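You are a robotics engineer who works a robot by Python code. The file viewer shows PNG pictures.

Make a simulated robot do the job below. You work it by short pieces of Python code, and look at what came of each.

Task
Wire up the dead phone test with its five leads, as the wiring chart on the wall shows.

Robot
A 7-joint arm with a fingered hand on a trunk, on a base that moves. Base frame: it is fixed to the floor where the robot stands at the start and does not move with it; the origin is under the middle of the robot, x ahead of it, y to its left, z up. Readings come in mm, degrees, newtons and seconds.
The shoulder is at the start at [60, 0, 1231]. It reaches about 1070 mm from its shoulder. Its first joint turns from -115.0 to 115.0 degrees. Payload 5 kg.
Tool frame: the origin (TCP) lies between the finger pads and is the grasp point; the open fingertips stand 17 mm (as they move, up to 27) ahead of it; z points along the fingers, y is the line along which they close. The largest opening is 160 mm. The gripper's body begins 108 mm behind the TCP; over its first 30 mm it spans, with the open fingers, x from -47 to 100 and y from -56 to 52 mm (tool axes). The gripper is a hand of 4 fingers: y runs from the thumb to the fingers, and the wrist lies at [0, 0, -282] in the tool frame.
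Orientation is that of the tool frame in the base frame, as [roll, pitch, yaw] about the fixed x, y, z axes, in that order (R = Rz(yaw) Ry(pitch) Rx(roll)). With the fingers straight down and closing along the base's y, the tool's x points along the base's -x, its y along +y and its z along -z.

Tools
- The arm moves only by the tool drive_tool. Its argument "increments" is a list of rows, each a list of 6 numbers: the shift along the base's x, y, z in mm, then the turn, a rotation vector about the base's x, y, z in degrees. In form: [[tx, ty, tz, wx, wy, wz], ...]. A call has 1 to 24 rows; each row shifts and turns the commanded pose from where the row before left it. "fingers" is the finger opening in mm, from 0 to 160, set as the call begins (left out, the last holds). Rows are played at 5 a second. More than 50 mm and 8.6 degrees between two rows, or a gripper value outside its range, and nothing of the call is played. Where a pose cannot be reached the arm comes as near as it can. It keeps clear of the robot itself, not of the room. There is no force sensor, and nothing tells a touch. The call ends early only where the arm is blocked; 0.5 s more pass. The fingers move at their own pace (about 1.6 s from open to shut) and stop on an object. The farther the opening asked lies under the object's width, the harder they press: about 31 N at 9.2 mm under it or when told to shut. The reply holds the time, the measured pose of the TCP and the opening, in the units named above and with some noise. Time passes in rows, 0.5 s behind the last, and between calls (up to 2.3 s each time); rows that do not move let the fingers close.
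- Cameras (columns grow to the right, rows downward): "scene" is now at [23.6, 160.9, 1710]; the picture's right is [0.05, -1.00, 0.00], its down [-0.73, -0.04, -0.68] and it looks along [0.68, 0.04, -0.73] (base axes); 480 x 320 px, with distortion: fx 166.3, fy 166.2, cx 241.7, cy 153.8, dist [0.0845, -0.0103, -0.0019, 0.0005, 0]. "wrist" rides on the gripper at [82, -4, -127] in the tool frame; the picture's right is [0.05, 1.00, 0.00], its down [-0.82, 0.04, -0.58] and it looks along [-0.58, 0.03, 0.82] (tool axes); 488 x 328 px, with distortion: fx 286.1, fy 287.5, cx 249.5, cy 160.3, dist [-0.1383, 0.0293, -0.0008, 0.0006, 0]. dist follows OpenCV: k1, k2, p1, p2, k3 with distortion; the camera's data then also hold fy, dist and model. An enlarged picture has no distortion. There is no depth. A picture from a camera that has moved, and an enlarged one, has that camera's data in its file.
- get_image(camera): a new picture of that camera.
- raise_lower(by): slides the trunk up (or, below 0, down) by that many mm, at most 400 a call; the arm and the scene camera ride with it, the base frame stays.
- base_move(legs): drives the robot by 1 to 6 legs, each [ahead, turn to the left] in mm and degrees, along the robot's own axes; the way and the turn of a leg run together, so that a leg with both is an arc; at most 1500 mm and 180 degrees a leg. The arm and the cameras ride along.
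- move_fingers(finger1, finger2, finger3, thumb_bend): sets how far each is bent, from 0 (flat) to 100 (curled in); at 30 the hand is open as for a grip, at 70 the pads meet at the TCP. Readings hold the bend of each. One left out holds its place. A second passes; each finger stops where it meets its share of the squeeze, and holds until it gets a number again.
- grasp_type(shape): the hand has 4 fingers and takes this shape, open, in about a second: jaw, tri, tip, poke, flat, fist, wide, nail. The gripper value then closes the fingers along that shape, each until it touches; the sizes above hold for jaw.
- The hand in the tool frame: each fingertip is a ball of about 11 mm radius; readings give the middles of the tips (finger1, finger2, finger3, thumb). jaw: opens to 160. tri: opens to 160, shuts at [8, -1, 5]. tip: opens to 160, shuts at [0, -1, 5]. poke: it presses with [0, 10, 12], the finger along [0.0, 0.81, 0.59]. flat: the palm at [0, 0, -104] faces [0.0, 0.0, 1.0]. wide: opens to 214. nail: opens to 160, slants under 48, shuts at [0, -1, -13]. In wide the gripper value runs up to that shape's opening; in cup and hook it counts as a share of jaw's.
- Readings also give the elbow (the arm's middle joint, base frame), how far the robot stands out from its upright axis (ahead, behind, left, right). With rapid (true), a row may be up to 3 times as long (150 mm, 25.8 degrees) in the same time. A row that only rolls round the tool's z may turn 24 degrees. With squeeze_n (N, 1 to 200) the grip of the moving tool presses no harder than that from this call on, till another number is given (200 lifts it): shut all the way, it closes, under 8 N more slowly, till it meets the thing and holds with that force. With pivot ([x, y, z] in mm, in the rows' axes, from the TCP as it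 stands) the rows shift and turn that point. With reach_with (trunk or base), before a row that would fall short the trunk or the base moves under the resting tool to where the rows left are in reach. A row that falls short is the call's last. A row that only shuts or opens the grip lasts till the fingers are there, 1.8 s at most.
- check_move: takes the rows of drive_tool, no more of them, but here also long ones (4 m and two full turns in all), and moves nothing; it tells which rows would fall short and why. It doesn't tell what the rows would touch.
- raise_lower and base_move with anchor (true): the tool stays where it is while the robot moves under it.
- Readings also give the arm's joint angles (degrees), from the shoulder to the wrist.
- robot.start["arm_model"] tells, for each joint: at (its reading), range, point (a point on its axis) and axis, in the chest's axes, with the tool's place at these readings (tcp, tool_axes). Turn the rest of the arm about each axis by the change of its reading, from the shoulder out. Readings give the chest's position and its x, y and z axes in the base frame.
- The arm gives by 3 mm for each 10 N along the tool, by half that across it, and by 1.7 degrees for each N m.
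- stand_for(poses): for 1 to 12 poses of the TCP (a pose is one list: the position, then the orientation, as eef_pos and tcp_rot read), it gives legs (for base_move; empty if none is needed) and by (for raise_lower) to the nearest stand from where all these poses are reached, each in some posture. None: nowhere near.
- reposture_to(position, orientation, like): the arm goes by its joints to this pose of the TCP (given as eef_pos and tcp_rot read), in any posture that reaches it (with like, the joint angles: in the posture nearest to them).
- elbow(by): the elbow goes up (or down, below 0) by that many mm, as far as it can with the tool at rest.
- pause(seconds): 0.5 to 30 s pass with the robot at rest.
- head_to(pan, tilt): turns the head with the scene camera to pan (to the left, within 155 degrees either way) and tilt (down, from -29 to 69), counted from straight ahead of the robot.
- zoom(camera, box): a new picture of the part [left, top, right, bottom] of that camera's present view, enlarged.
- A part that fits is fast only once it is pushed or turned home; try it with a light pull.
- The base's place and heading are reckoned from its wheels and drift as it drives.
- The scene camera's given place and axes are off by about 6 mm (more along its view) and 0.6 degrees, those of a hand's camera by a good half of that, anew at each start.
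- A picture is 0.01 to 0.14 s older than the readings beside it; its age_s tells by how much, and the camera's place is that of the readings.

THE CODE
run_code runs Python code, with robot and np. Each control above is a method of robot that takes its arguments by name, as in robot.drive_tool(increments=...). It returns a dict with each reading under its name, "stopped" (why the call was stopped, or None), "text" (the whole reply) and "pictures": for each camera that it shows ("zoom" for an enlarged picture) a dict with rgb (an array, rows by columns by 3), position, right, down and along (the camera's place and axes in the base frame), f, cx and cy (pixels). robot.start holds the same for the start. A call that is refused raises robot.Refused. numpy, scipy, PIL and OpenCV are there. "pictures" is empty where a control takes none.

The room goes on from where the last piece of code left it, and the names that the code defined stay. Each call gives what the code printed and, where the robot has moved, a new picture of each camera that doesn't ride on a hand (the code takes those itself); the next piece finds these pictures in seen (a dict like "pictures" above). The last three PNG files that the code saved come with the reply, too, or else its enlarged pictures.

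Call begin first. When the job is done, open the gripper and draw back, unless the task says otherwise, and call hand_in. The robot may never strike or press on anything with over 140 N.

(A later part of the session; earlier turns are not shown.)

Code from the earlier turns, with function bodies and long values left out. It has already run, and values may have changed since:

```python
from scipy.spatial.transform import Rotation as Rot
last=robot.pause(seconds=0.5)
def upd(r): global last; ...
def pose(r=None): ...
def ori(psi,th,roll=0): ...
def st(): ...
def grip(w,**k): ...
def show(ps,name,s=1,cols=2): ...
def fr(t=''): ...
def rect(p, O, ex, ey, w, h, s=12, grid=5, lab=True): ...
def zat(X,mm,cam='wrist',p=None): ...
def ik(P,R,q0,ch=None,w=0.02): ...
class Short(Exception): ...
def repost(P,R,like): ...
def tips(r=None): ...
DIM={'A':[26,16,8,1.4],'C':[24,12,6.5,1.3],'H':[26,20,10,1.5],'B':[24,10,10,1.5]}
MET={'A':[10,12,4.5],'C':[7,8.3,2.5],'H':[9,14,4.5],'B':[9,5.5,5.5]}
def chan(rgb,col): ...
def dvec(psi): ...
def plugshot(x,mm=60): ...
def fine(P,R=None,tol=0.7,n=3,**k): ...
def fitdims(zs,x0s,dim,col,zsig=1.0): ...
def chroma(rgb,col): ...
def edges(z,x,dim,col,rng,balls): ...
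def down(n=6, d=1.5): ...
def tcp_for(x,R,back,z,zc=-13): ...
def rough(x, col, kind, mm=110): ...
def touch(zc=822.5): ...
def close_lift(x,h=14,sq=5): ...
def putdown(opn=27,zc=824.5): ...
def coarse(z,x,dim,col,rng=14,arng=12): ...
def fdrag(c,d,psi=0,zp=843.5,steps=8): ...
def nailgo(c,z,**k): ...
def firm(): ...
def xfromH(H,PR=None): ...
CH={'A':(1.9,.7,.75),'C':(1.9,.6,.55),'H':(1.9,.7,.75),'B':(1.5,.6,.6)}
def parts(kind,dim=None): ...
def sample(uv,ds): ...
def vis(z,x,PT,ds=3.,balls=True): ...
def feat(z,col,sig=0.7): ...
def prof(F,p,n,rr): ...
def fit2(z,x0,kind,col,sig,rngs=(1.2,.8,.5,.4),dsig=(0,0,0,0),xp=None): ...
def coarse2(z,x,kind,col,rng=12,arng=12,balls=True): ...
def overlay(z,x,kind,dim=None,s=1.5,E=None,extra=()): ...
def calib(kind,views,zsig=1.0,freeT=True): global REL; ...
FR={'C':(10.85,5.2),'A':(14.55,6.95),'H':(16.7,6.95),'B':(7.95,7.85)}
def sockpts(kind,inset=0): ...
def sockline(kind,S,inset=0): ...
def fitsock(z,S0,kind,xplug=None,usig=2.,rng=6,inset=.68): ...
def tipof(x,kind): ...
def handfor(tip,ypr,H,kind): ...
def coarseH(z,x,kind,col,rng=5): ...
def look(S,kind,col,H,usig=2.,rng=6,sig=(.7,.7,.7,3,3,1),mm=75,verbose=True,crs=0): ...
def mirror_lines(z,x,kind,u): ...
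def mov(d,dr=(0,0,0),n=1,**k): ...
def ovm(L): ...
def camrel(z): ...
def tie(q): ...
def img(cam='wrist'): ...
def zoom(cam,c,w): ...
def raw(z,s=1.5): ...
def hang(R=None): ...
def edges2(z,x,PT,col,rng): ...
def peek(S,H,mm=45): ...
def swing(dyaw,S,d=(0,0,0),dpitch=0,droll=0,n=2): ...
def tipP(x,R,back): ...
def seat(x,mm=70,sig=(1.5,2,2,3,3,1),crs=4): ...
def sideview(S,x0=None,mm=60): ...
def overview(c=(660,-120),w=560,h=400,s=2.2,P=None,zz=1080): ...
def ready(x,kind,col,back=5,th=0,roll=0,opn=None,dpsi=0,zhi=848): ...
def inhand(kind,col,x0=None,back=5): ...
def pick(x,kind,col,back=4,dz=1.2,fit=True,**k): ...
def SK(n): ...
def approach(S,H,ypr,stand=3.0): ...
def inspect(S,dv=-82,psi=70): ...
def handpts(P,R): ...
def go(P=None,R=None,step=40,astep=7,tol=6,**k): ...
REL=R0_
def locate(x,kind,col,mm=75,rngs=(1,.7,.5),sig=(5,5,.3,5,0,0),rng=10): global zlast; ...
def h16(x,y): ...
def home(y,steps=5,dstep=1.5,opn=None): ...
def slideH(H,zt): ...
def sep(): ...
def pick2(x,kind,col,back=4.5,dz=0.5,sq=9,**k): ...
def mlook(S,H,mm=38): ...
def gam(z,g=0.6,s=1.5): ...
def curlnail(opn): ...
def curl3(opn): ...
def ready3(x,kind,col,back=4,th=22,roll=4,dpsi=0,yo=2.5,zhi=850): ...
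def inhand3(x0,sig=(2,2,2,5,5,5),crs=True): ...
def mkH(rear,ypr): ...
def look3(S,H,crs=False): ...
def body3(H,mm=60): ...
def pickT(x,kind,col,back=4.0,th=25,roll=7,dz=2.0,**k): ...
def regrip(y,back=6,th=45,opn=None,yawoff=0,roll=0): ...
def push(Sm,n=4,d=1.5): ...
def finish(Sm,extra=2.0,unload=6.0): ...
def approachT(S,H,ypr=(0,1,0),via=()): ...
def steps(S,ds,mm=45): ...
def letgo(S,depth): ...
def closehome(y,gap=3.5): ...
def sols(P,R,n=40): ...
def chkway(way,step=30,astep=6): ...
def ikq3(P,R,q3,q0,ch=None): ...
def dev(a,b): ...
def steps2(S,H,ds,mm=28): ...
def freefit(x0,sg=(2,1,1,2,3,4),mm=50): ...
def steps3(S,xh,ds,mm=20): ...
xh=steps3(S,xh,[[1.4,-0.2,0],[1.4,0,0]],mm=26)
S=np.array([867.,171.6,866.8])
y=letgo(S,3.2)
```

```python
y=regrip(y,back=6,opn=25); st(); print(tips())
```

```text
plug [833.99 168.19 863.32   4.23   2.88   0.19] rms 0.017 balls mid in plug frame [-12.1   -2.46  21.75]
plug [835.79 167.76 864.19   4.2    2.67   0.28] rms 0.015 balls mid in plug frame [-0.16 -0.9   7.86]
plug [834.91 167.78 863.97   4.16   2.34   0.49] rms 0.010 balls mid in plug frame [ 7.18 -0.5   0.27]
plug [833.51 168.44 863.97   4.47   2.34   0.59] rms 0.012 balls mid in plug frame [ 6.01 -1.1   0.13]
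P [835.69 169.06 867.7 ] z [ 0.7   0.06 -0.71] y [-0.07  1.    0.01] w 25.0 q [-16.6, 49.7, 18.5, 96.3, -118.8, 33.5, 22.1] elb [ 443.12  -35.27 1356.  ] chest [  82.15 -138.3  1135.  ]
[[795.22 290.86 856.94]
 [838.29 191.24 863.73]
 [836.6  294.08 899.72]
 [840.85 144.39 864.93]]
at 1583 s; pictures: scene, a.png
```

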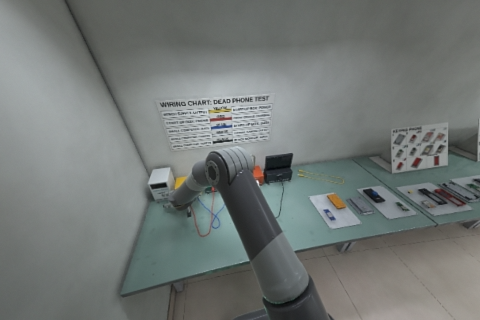

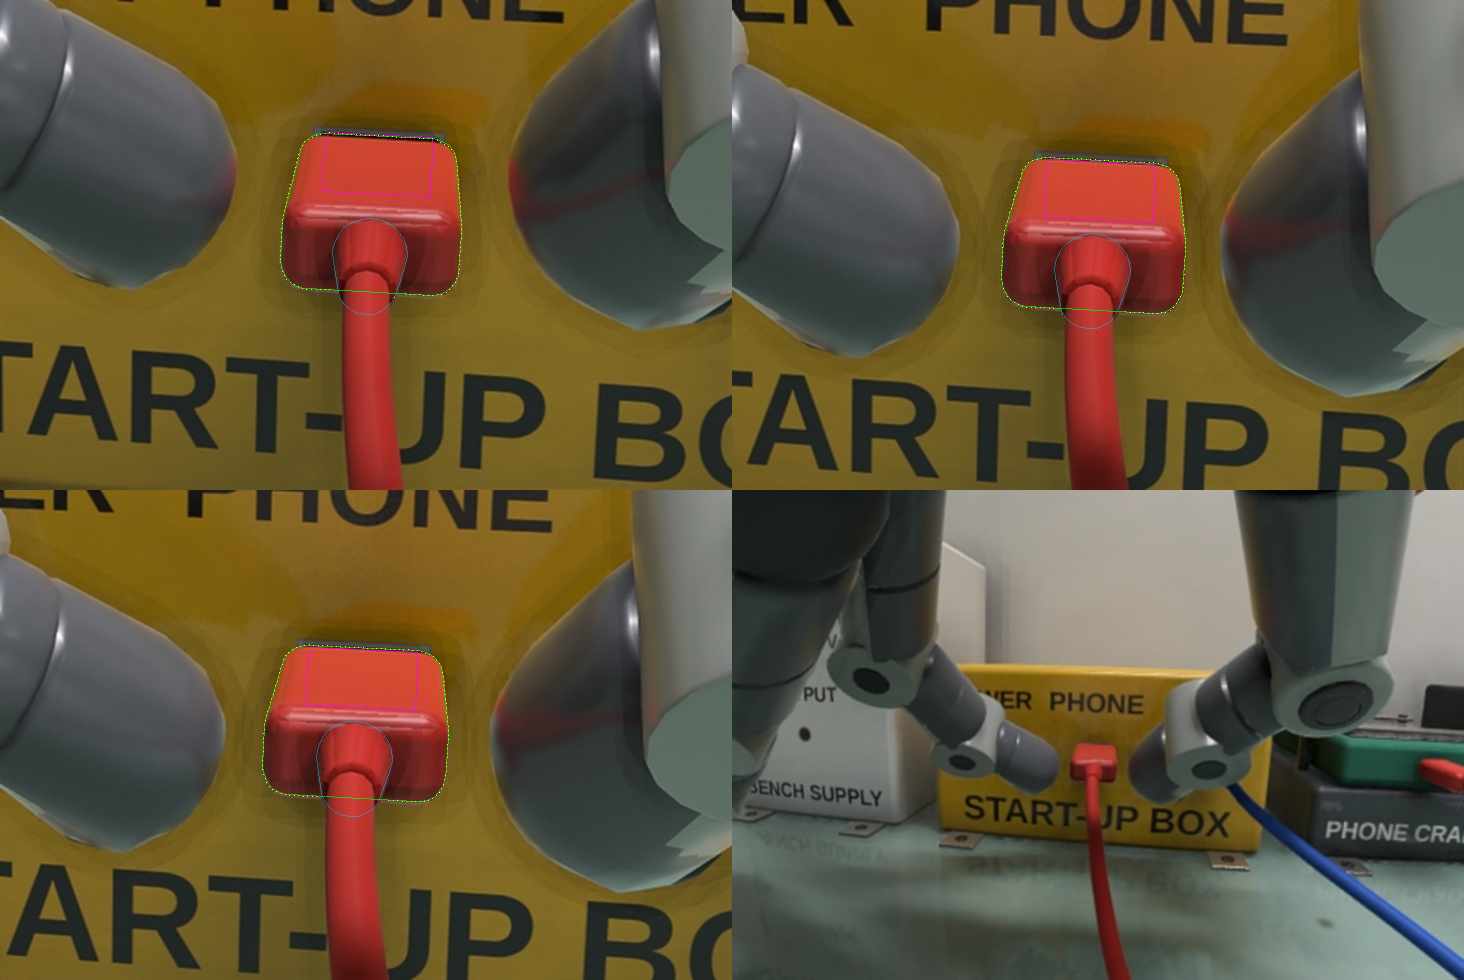

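```python
Sm=closehome(y,6.0); print(Sm); push(Sm,6); print(tips())
```

```text
closed tip 13.9 [[30.0, 111.3, -4.8], [-0.3, 14.7, 6.2], [-30.4, 111.7, -4.8], [0.2, -18.0, 3.1]] [13.0, 68.0, 13.0, 66.0]
closed tip 13.7 [[30.4, 98.8, 2.8], [-0.3, 14.7, 6.2], [-30.1, 99.6, 3.7], [0.2, -18.0, 3.1]] [23.0, 68.0, 23.0, 66.0]
[836.29 169.28 867.4 ] [ 3.9 44.9  0.5]
flat fingers 133.0 [[30.2, 126.1, -15.4], [-0.3, 14.7, 6.2], [-30.3, 124.7, -16.7], [0.2, -18.0, 3.1]] [0.0, 68.0, 1.0, 66.0]
[836.29 169.28 867.4 ] [ 3.9 44.9  0.5]
[836.54 172.25 869.5 ] [ 0.1 43.1 -0.3]
[867.57 171.11 865.36]
TCP [836.76 172.29 869.4 ] [ 0.1 43.1 -0.3]
TCP [836.98 172.32 869.7 ] [ 0.  43.  -0.1]
TCP [837.93 172.63 869.2 ] [ 0.  43.  -0.1]
TCP [838.75 171.31 867.9 ] [ 0.  43.  -0.2]
TCP [839.64 171.75 869.2 ] [ 0.1 42.8 -0.2]
TCP [841.79 171.56 869.7 ] [ 0.1 43.  -0.1]
[[809.13 297.63 860.21]
 [845.4  186.06 865.95]
 [853.51 297.31 901.18]
 [843.77 153.56 867.32]]
at 1590 s; pictures: scene, a.png
```

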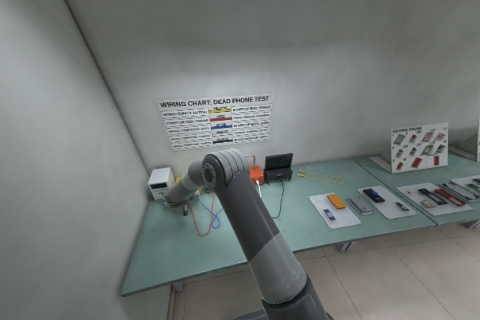

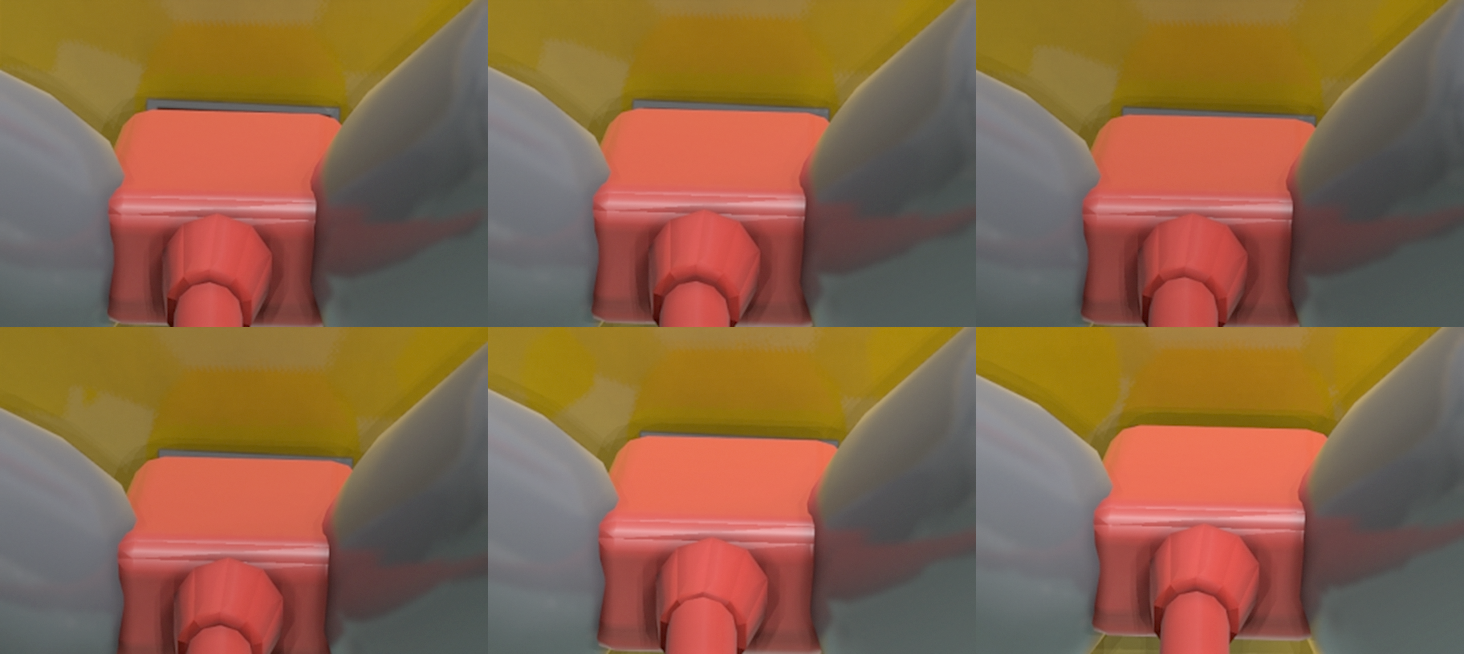

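```python
push(Sm,2); print(tips()[2])
```

```text
TCP [842.36 172.   870.3 ] [ 0.1 43.  -0.1]
TCP [842.71 171.78 869.5 ] [ 0.  42.9 -0.2]
[854.85 297.53 900.8 ]
at 1591 s; pictures: scene, a.png
```

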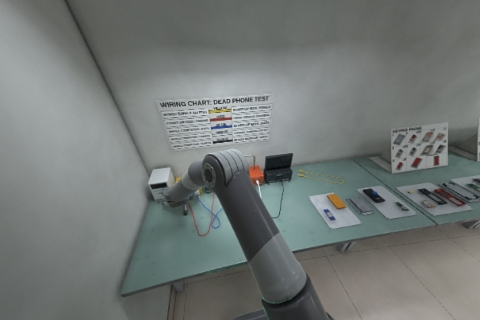

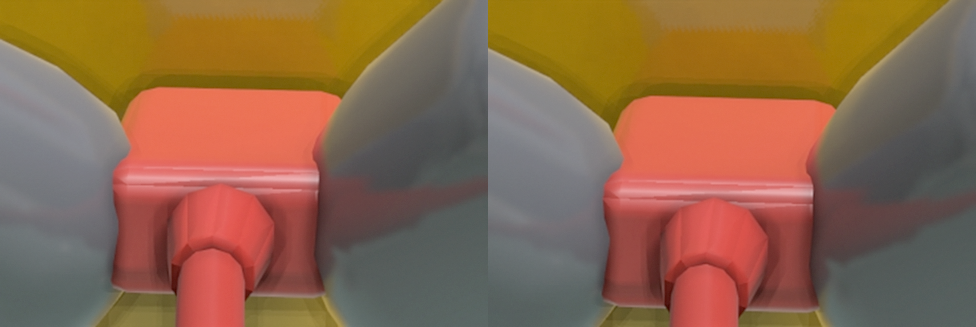

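```python
finish(Sm,0.5,6.5)
upd(robot.grasp_type(shape='nail')); grip(30)
S=np.array([868.,171.,866.5])
o=inspect(S,-82,58); show(o+[raw(img())],'b.png'); st()
```

```text
0.5 TCP [842.8  171.75 869.7 ] [ 0.1 42.8 -0.2]
-6.5 TCP [842.2  171.53 869.8 ] [ 0.  43.1 -0.2]
-1.5 TCP [842.55 172.26 868.  ] [ 0.1 43.3 -0.2]
5.5 TCP [843.08 172.61 867.7 ] [ 0.1 43.  -0.2]
-4.0 TCP [842.86 172.57 867.9 ] [ 0.1 43.2 -0.2]
plug [840.71 172.34 868.72  -0.44   0.12  -1.08] front [868.9  172.12 868.78] 0.024493843361896413
P [767.78  89.42 895.8 ] z [ 0.09  0.14 -0.99] y [-0.85  0.53 -0.  ] w 79.9 q [13.8, 55.0, 49.4, 84.6, -58.9, 60.8, -120.0] elb [ 469.74 -188.09 1335.8 ] chest [  82.87 -138.65 1135.2 ]
at 1605 s; pictures: scene, a.png, b.png
```

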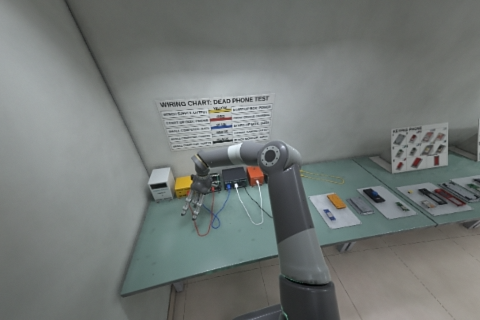

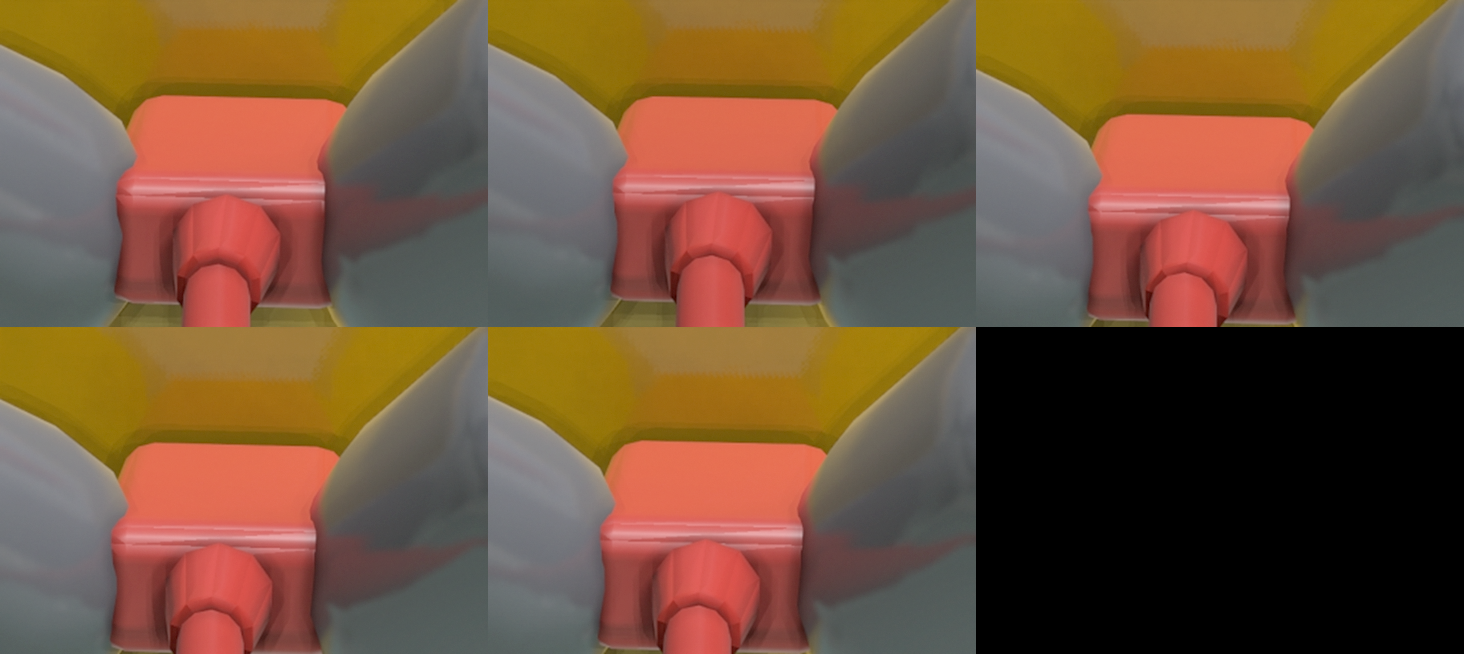

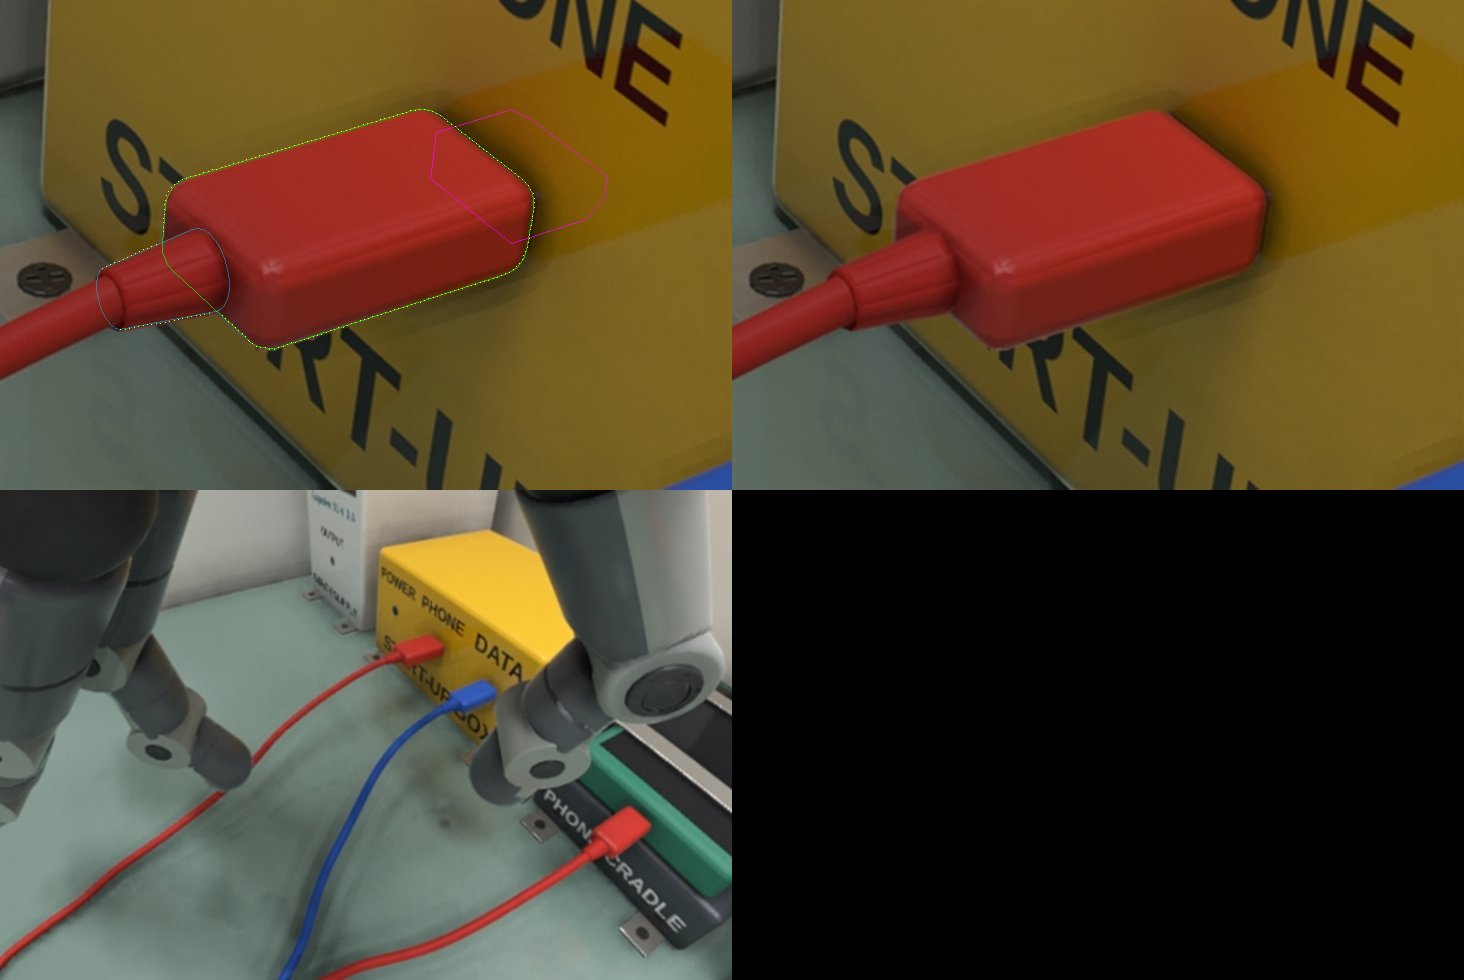

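```python
go([720,60,980],ori(30,0)); go([700,-200,1020],ori(0,0))
print(last['text'])
upd(robot.base_move(legs=[[150,0]])); st()
upd(robot.head_to(pan=-35,tilt=38)); p=img('scene')
show([rect(p,[760,-680,826],[0,-1,0],[1,0,0],700,560,2,50)],'a.png'); show([zat([880,-700,826],700,'scene',p)],'b.png',s=2)
```

```text
t: 1608.6
eef_pos: [728.5, 28.5, 1019.5]
tcp_rot: [-180.0, 0.0, -161.3]
width: 80.2
shape: nail
bend: [3.0, 50.0, 2.0, 50.0]
fingertips: [[29.2, 122.4, -12.3], [-0.4, 51.1, 7.1], [-30.3, 123.9, -12.9], [0.5, -52.2, 4.2]]
joint angles: [38.6, 31.7, 43.2, 94.9, -44.5, 74.0, -99.6]
elbow: [400.5, -138.6, 1445.9]
joints allow a turn about the tool's z of: [360.0, -80.0]
trunk travel left (down, up): [-744.0, 246.0]
robot x, y, heading: [121.8, -106.8, 18.9]
stands out: [671.0, 302.0, 345.0, 345.0]
chest position: [120.7, -105.5, 1135.6]
chest axes: [[0.9485, 0.3168, -0.0001], [-0.3168, 0.9485, -0.0001], [0.0001, 0.0001, 1.0]]
head pan, tilt: [-12.1, 35.1]
P [ 852.93 -201.11 1021.3 ] z [ 0. -0. -1.] y [-0.01  1.   -0.  ] w 80.2 q [38.4, 31.7, 43.0, 94.9, -44.7, 74.2, -99.6] elb [ 491.04 -256.83 1449.5 ] chest [ 233.59 -136.4  1135.6 ]
at 1611 s; pictures: scene, a.png, b.png
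```

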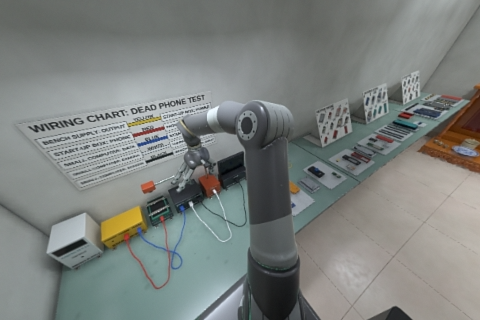

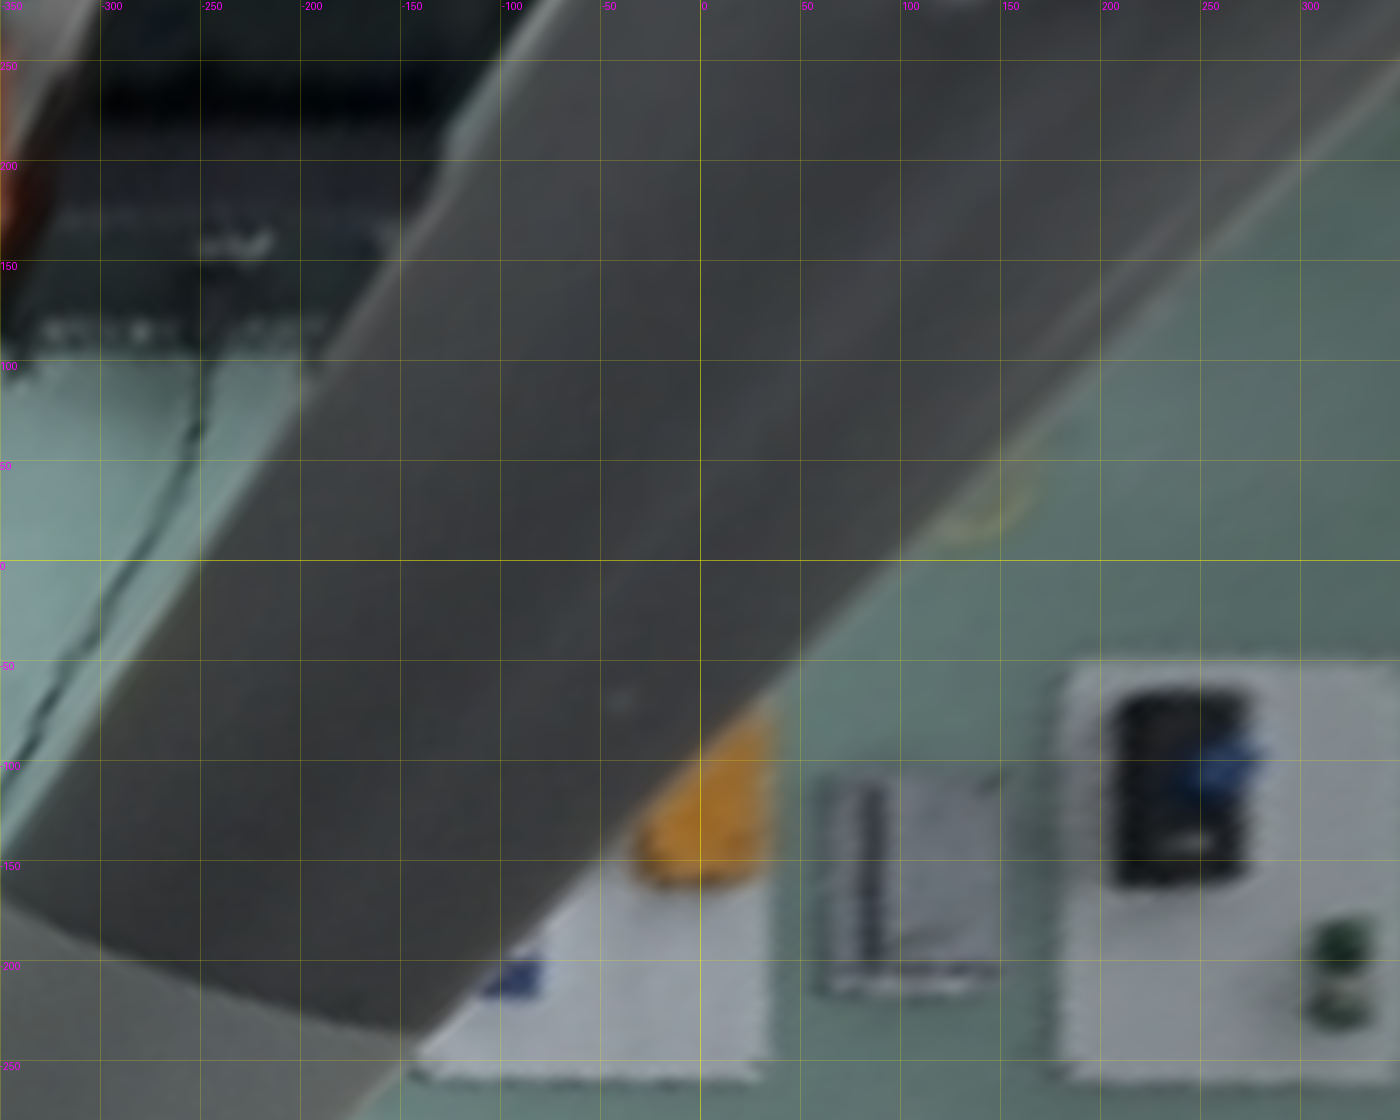

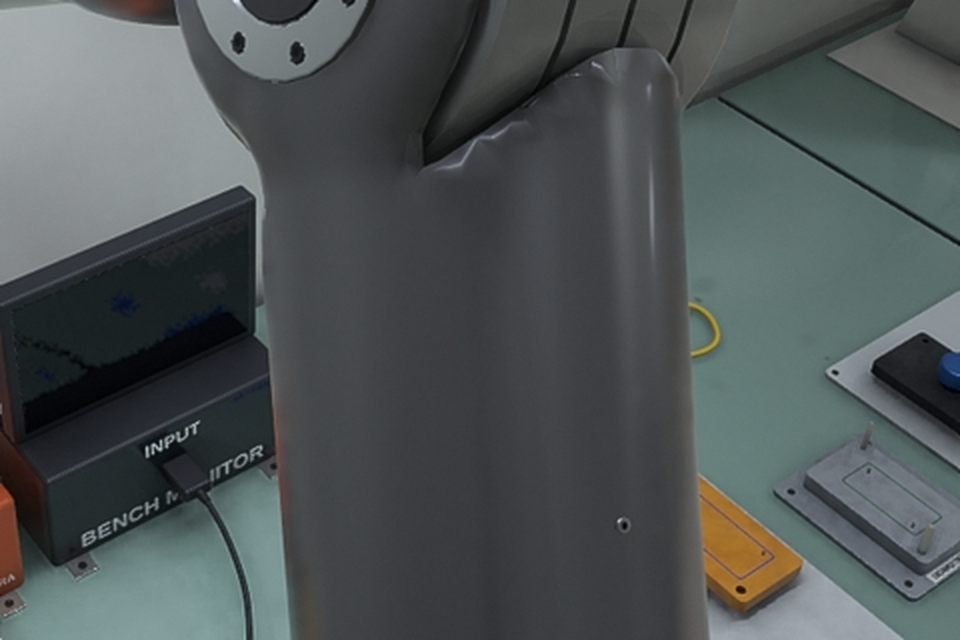

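```python
a=zat([880,-170,1050],330,'scene'); b=img()
go([740,-201,1021],ori(0,0)); c=zat([880,-170,1050],330,'scene')
show([raw(a),raw(b),raw(c),raw(img())],'b.png')
p,r=overview(c=(850,-690),w=480,h=360,s=3,P=[730,-640,1040]); st()
show([r],'a.png'); show([raw(p)],'c.png')
```

```text
P [ 726.26 -641.44 1040.8 ] z [ 0.01  0.01 -1.  ] y [-0.    1.    0.01] w 158.6 q [67.8, 43.3, 31.9, 68.3, -47.6, 88.3, -153.1] elb [ 423.35 -396.29 1395.2 ] chest [ 235.1  -137.54 1135.7 ]
at 1616 s; pictures: scene, b.png, a.png, c.png
```

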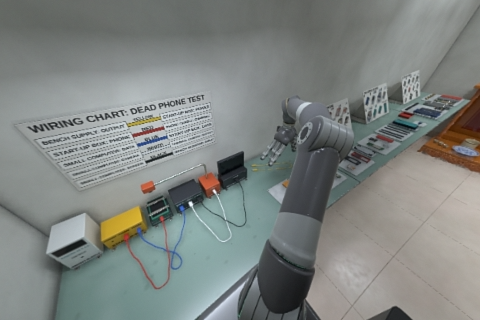

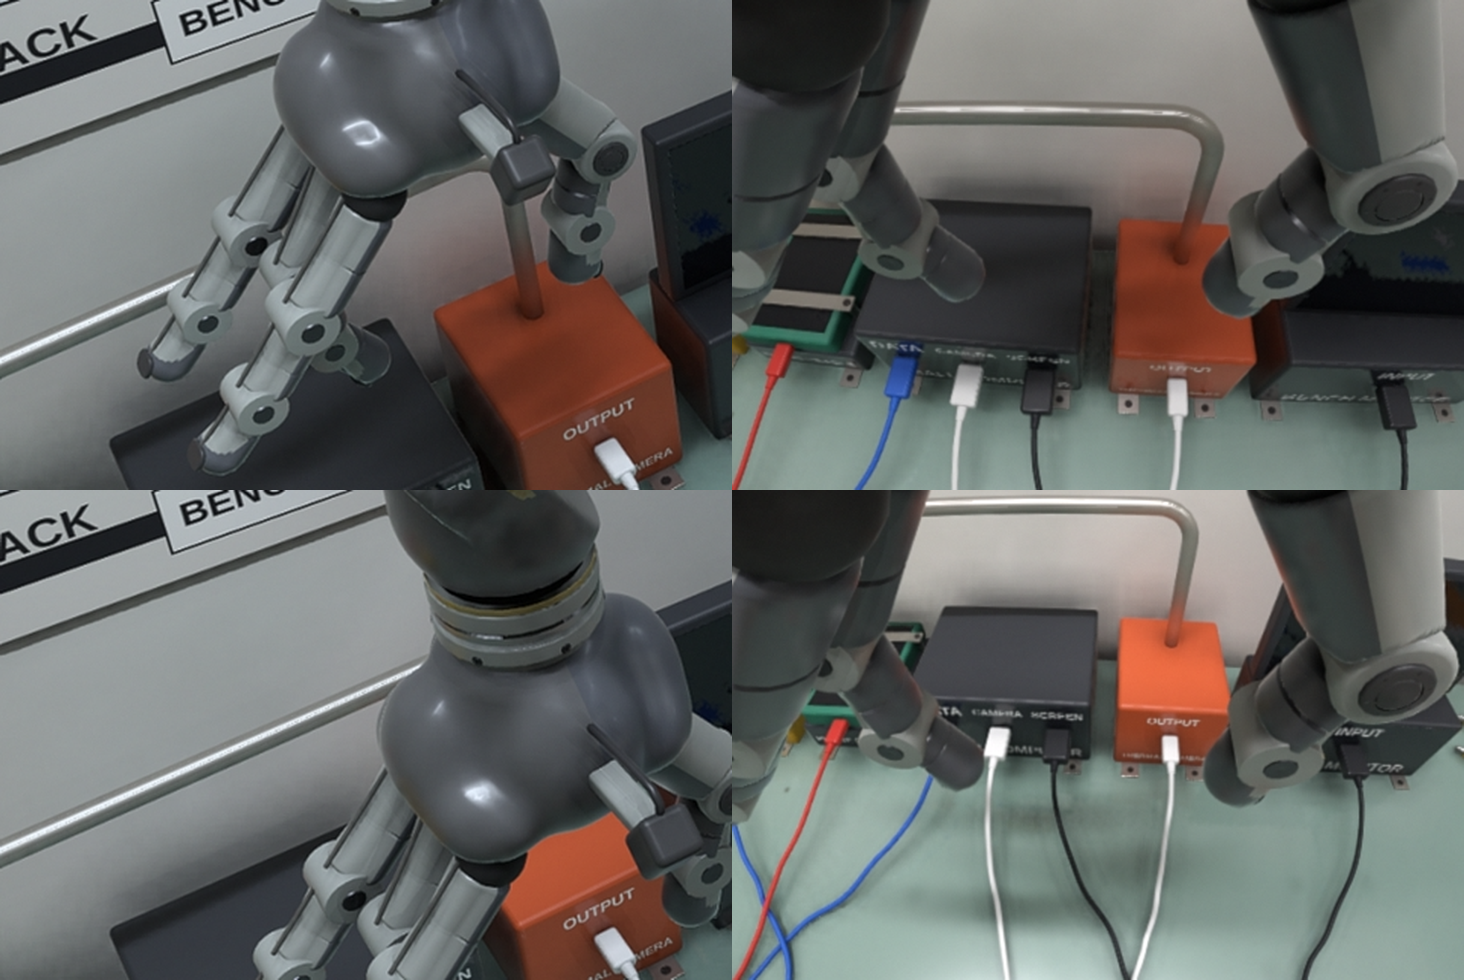

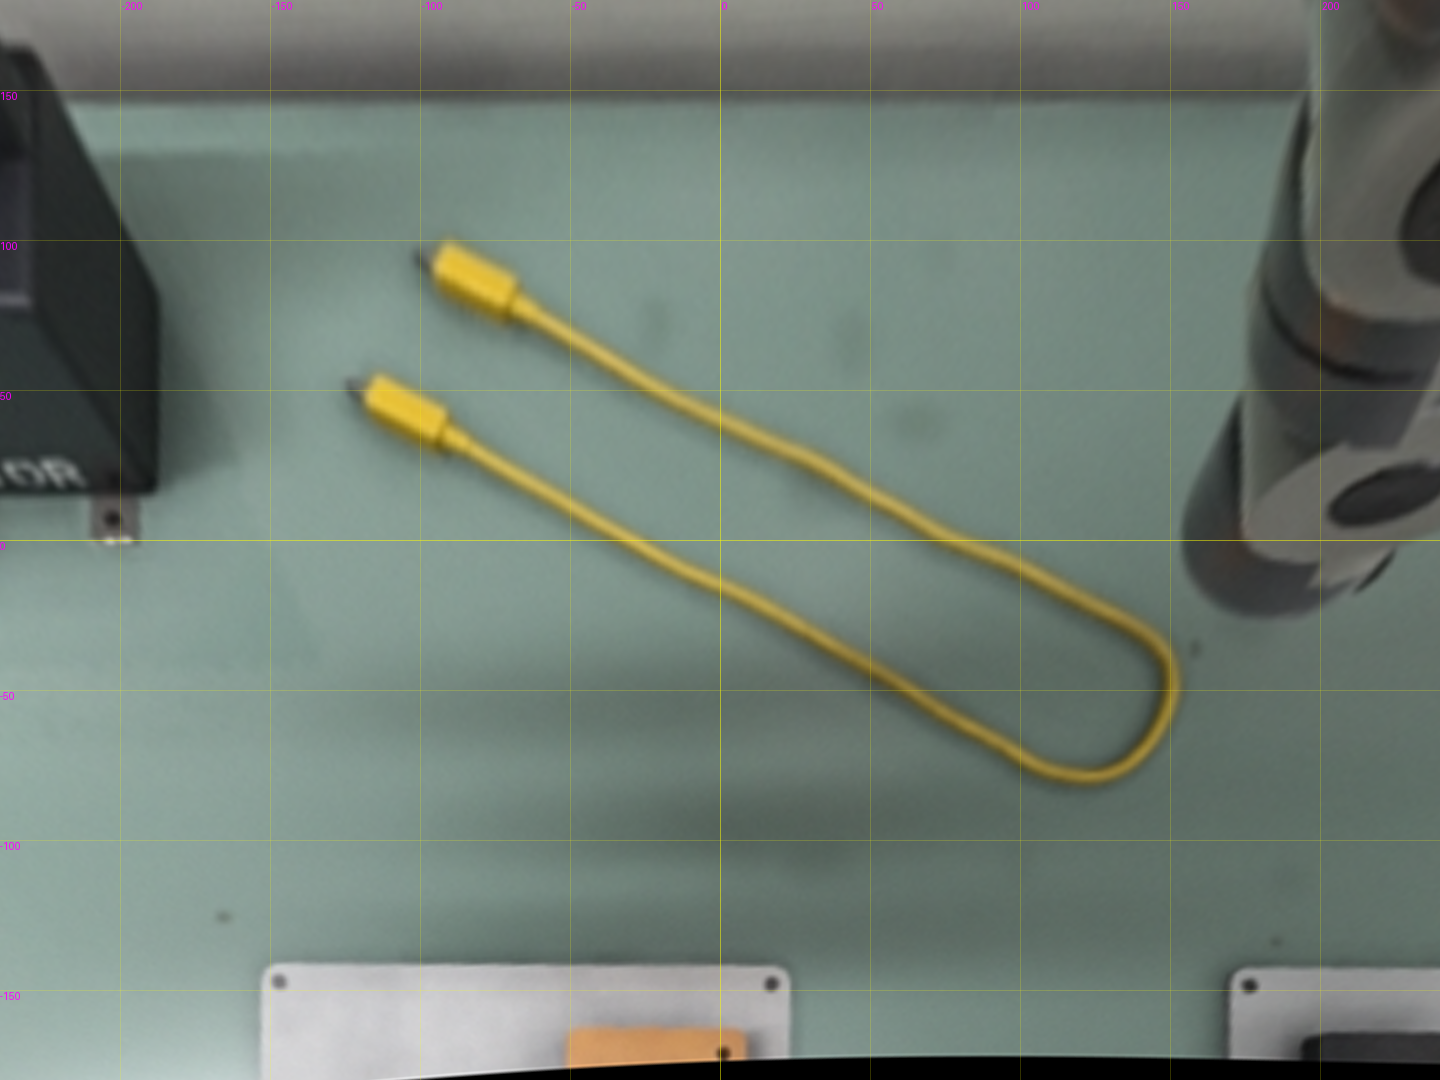

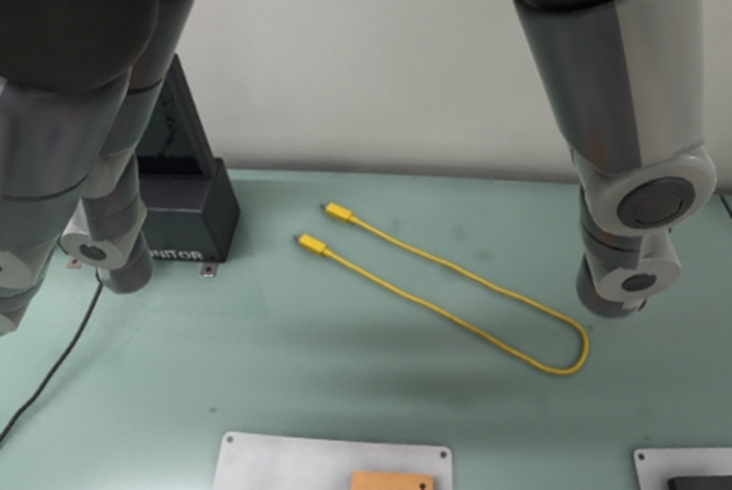

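```python
kind,col='B','yellow'
print(FR)
P=np.array([890,-590,824.]); R=ori(62,0,0); sols(P,R,60)
```

```text
{'C': (10.85, 5.2), 'A': (14.55, 6.95), 'H': (16.7, 6.95), 'B': (7.95, 7.85)}
[  24.  112. -144.   46.   16. -136.   29.] [ 626. -308. 1023.]
[  14.   91.  -86.   46.  -60. -105.    1.] [ 661. -269. 1128.]
[ 18.  80. -58.  46. -94. -90.  -2.] [ 651. -285. 1185.]
[  21.   76.  -47.   46. -107.  -85.   -1.] [ 643. -298. 1203.]
[  31.   70.  -16.   46. -141.  -77.    6.] [ 612. -340. 1234.]
[  36.   69.   -3.   46. -156.  -76.   11.] [ 597. -361. 1238.]
[ 53.  75.  42.  46. 161. -83.  30.] [ 547. -424. 1210.]
[ 58.  82.  65.  46. 142. -93.  39.] [ 528. -446. 1173.]
[ 60.  86.  75.  46. 133. -98.  43.] [ 523. -452. 1152.]
[  61.   90.   85.   46.  126. -104.   46.] [ 520. -455. 1130.]
[  58.  104.  117.   46.  104. -123.   53.] [ 527. -441. 1062.]
[  51.  112.  144.   46.   86. -136.   55.] [ 548. -410. 1023.]
[  15.  100. -107.   46.   69.  117.  110.] [ 656. -273. 1082.]
[ 14.  94. -93.  46.  60. 109. 113.] [ 660. -269. 1113.]
[ 15.  87. -77.  46.  48.  99. 118.] [ 660. -272. 1148.]
[ 16.  82. -64.  46.  38.  93. 122.] [ 655. -280. 1173.]
[ 19.  78. -52.  46.  28.  87. 127.] [ 647. -291. 1195.]
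[ 25.  72. -33.  46.  11.  81. 135.] [ 630. -316. 1221.]
[ 33.  69. -12.  46. -10.  77. 144.] [ 607. -347. 1236.]
[ 38.  69.   1.  46. -22.  76. 150.] [ 593. -366. 1238.]
[ 41.  69.  10.  46. -32.  77. 153.] [ 582. -380. 1236.]
[ 56.  78.  54.  46. -82.  88. 164.] [ 536. -438. 1191.]
[  60.   86.   75.   46. -107.   99.  163.] [ 522. -453. 1151.]
at 1616 s; pictures: none, as the robot has not moved
```

```python
grip(24,squeeze_n=200)
P=np.array([740,-600,1040.]); R=ori(50,0,0)
q,e=ik(P,R,[75,60,60,75,120,-95,20]); print(q,e)
go([720,-600,1050],ori(10,0,0))
repost(P,R,q); st()
views=[]; x1=np.array([886,-598,827.5,62,0,0.])
for P,R in (([850,-625,900],ori(62,0,0)),([865,-610,875],ori(30,0,0))):
    go(P,R); st(); views.append(plugshot(x1,60))
show([raw(v) for v in views]+[raw(img())],'a.png')
```

```text
[ 82.28  53.95  67.73  74.71 161.   -98.4   52.27] 0.009439454143645883
P [ 738.54 -600.1  1040.5 ] z [ 0. -0. -1.] y [-0.77  0.64 -0.  ] w 23.6 q [81.2, 51.8, 64.2, 74.8, 163.3, -96.3, 49.6] elb [ 375.06 -441.67 1360.2 ] chest [ 235.1  -137.86 1135.6 ]
P [ 850.24 -624.82  896.3 ] z [-0.  0. -1.] y [-0.88  0.47  0.01] w 23.6 q [63.9, 75.7, 66.1, 49.2, 147.3, -99.2, 39.1] elb [ 493.79 -459.87 1217.1 ] chest [ 236.15 -137.89 1133.8 ]
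P [ 864.05 -611.18  876.  ] z [-0. -0. -1.] y [-0.5   0.86 -0.  ] w 23.6 q [61.4, 74.9, 60.3, 49.8, 149.1, -94.2, 69.5] elb [ 509.28 -453.54 1219.5 ] chest [ 236.24 -137.6  1134.  ]
at 1637 s; pictures: scene, a.png
```

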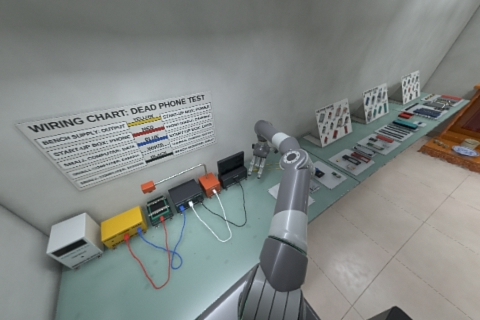

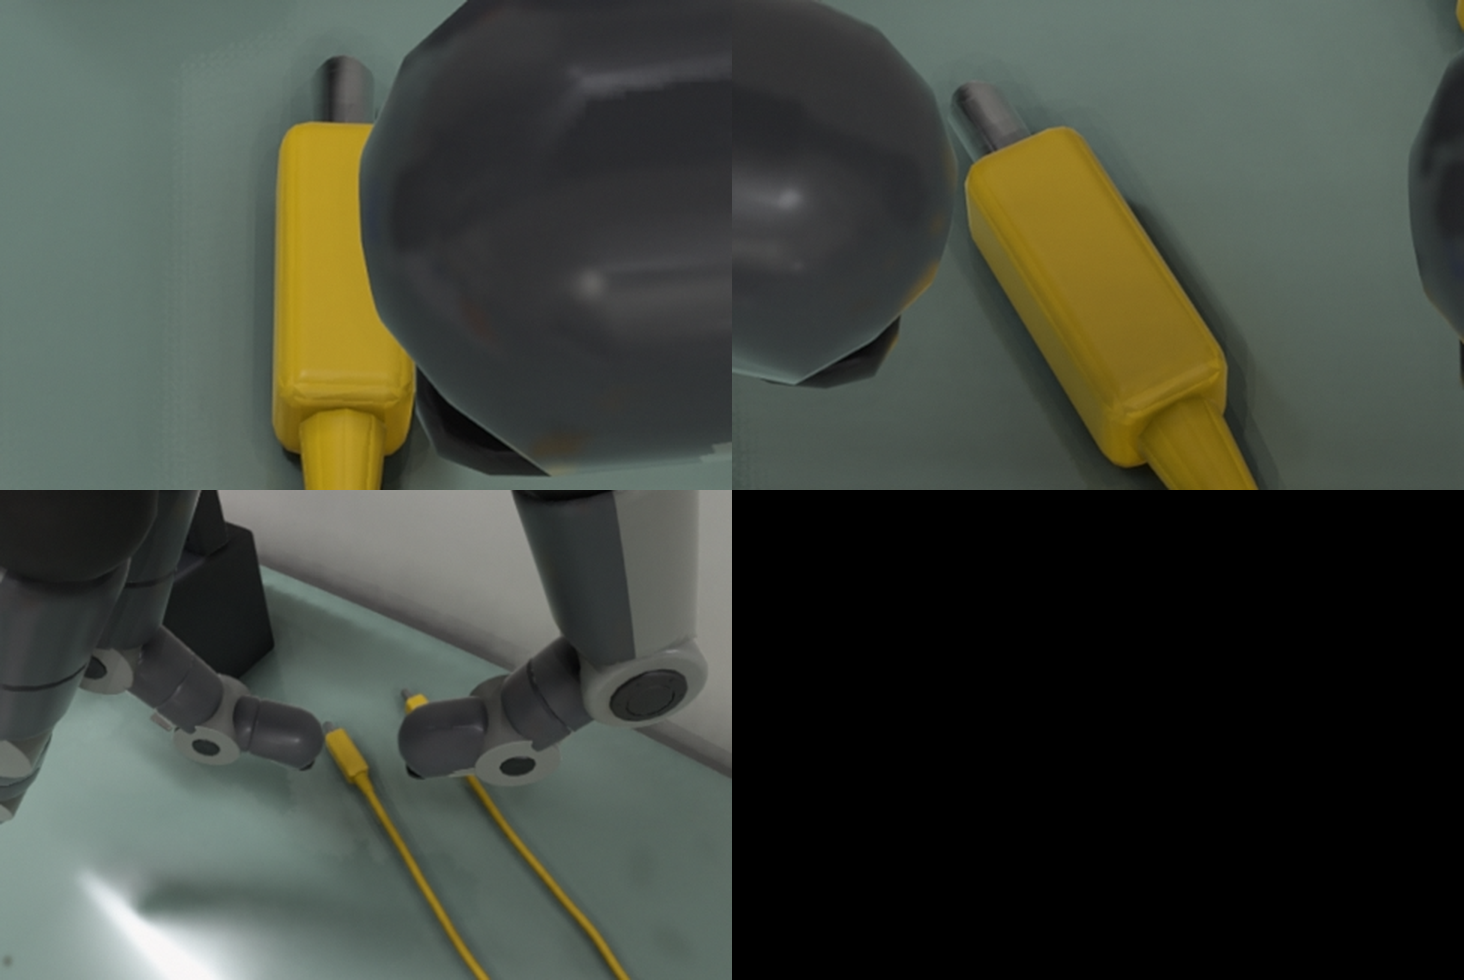

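```python
grip(50,squeeze_n=200); views=views[1:]
for P,R in (([880,-600,870],ori(5,0,0)),([890,-590,865],ori(62,0,0)),([885,-600,875],ori(62,20,0)),([888,-595,870],ori(100,0,0))):
    try: go(P,R)
    except Short as e: print(e); continue
    views.append(plugshot(x1+[0,0,0,0,0,0],70))
show([raw(v,1) for v in views],'a.png',cols=3); st()
```

```text
t: 1639.0
eef_pos: [1010.4, -307.3, 872.4]
tcp_rot: [-179.1, 1.1, -147.2]
width: 49.4
shape: nail
bend: [2.0, 61.0, 0.0, 45.0]
fingertips: [[29.9, 122.8, -12.7], [-0.2, 35.3, -10.8], [-30.0, 129.7, -20.4], [0.3, -37.3, -12.7]]
joint angles: [63.8, 76.5, 65.7, 53.0, 143.4, -93.8, 87.5]
elbow: [611.8, -282.8, 1205.7]
joints allow a turn about the tool's z of: [80.0, -280.0]
trunk travel left (down, up): [-744.0, 246.0]
robot x, y, heading: [268.8, -58.1, 18.4]
stands out: [678.0, 302.0, 345.0, 568.0]
chest position: [262.7, -58.3, 1130.9]
chest axes: [[0.9492, 0.3145, 0.0038], [-0.3145, 0.9492, 0.0011], [-0.0033, -0.0022, 1.0]]
head pan, tilt: [-35.0, 38.0]
err [18.25 10.52 -2.4 ] 9.5
t: 1641.0
eef_pos: [1047.7, -260.8, 864.8]
tcp_rot: [179.4, -0.8, -109.0]
width: 49.4
shape: nail
bend: [2.0, 61.0, 0.0, 45.0]
fingertips: [[29.9, 122.8, -12.7], [-0.2, 35.3, -10.8], [-30.4, 124.7, -15.0], [0.3, -37.3, -12.7]]
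joint angles: [54.3, 81.7, 69.8, 40.0, 142.0, -102.0, 52.3]
elbow: [657.0, -230.4, 1174.2]
joints allow a turn about the tool's z of: [130.0, -230.0]
trunk travel left (down, up): [-744.0, 246.0]
robot x, y, heading: [269.3, -58.0, 18.6]
stands out: [761.0, 302.0, 345.0, 535.0]
chest position: [266.9, -56.8, 1132.3]
chest axes: [[0.9484, 0.317, -0.0003], [-0.317, 0.9484, 0.0001], [0.0003, 0.0, 1.0]]
head pan, tilt: [-35.0, 38.0]
err [-21.82 -11.83   0.2 ] 9.5
P [ 889.25 -593.43  870.9 ] z [-0.01  0.   -1.  ] y [-0.99 -0.17  0.01] w 49.4 q [60.4, 86.2, 87.1, 45.0, 130.6, -110.8, 10.9] elb [ 522.97 -454.83 1143.5 ] chest [ 236.81 -137.48 1122.7 ]
at 1644 s; pictures: scene, a.png
```

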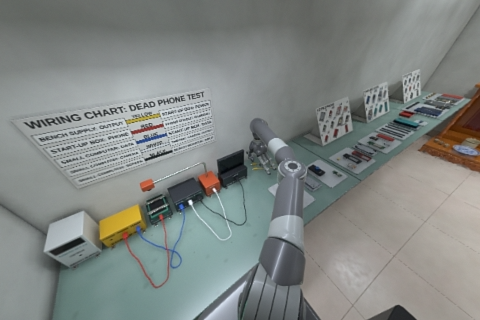

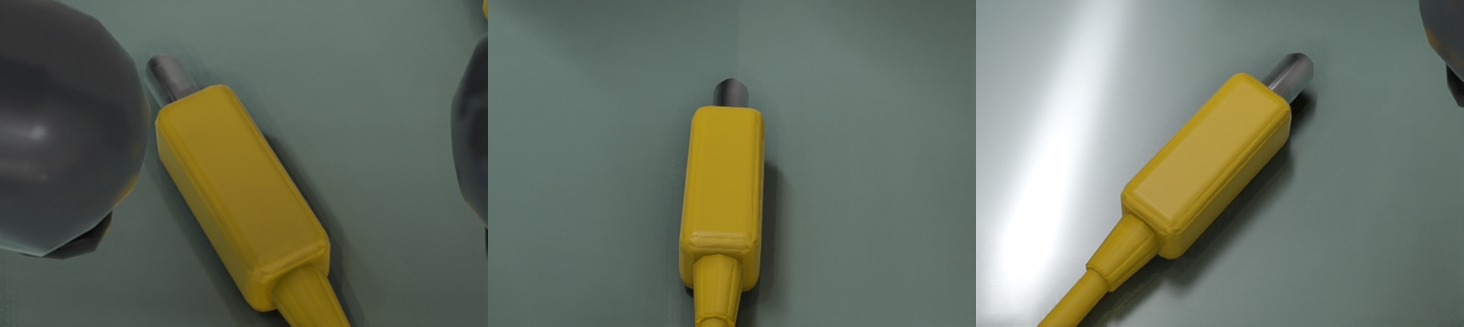

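```python
BOX={'mon':([866,-504,820],[940,-324,905]),'scr':([895,-504,820],[935,-324,1020]),'th':([866,-298,820],[945,-219,930]),'pc':([866,-194,820],[985,-44,905]),
     'cr':([866,-22,820],[990,74,884]),'sb':([867,96,820],[970,244,903]),'sup':([867,264,820],[990,366,973]),'boom':([895,-270,930],[945,60,1075]),'back':([994,-2000,0],[1200,2000,3000]),
     'mat':([495,-715,820],[712,-535,850])}
def hpts2(P,R):
    ft=np.array(last['fingertips']); pts=[(p,11.) for p in ft]
    for i,xx in ((0,30),(2,-30)):
        b=np.array([xx,45,-104.])
        if last['bend'][i]<35: pts+=[(b+t*(ft[i]-b),13.) for t in (.25,.5,.75)]
    pts+=[(np.array([0,ft[3][1]-46,-57.]),19.),(np.array([0,ft[3][1]-23,-22.]),13.),(np.array([0,ft[1][1]+24,-22.]),12.),(np.array([0,ft[1][1]+50,-50.]),15.)]
    pts+=[(np.array([x_,y_,-120.]),3.) for x_ in (-47,100) for y_ in (-56,52)]
    return [(P+R@p,r) for p,r in pts]
def clear(P,R):
    best=(1e9,'')
    for k,(X,r) in enumerate(hpts2(P,R)):
        for n,(lo,hi) in BOX.items():
            d=np.linalg.norm(np.maximum(np.maximum(np.array(lo)-X,X-np.array(hi)),0))-r
            if d<best[0]: best=(d,n+':%d'%k)
    return best
_go2=go
def go(P=None,R=None,step=40,astep=7,tol=6,minc=2,**k):
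    P0,R0=pose(); P=P0 if P is None else np.array(P,float); R=R0 if R is None else R
    rv=Rot.from_matrix(R@R0.T).as_rotvec(); c0=clear(P0,R0)[0]
    for t in np.linspace(.05,1,20):
        c=clear(P0+t*(P-P0),Rot.from_rotvec(t*rv).as_matrix()@R0)
        if c[0]<min(minc,c0-.5): raise Short('obstacle %s %.1f at %.2f'%(c[1],c[0],t))
    return _go2(P,R,step,astep,tol,**k)
print(clear(*pose()))
z=zat([860,-450,870],260,'scene'); show([raw(z),raw(img())],'a.png')
DIM['B']=[27,11.5,11.5,2.0]; MET['B']=[9,5.4,5.4]; RELsave=list(REL)
os_=calib('B',[(v,x1,'yellow') for v in views]); print(REL,CH['B']); show(os_,'b.png',cols=3)
```

```text
(np.float64(3.3101543508757914), 'back:10')
B [28.21 10.95 11.02  2.64  9.03  5.34  5.4   1.46  0.88  0.6   7.04  5.23  9.  ] 0.019969474017653335
[[ 882.19 -599.73  827.03   62.02    0.      0.  ]
 [ 882.99 -601.65  826.19   61.96    0.      0.  ]
 [ 885.13 -598.43  827.68   62.03    0.      0.  ]]
[np.float64(7.0398195103949694), np.float64(5.225153581123582), np.float64(9.003938590414817)] (np.float64(1.4644999288526406), np.float64(0.8801973949234438), np.float64(0.6))
at 1644 s; pictures: a.png, b.png
```

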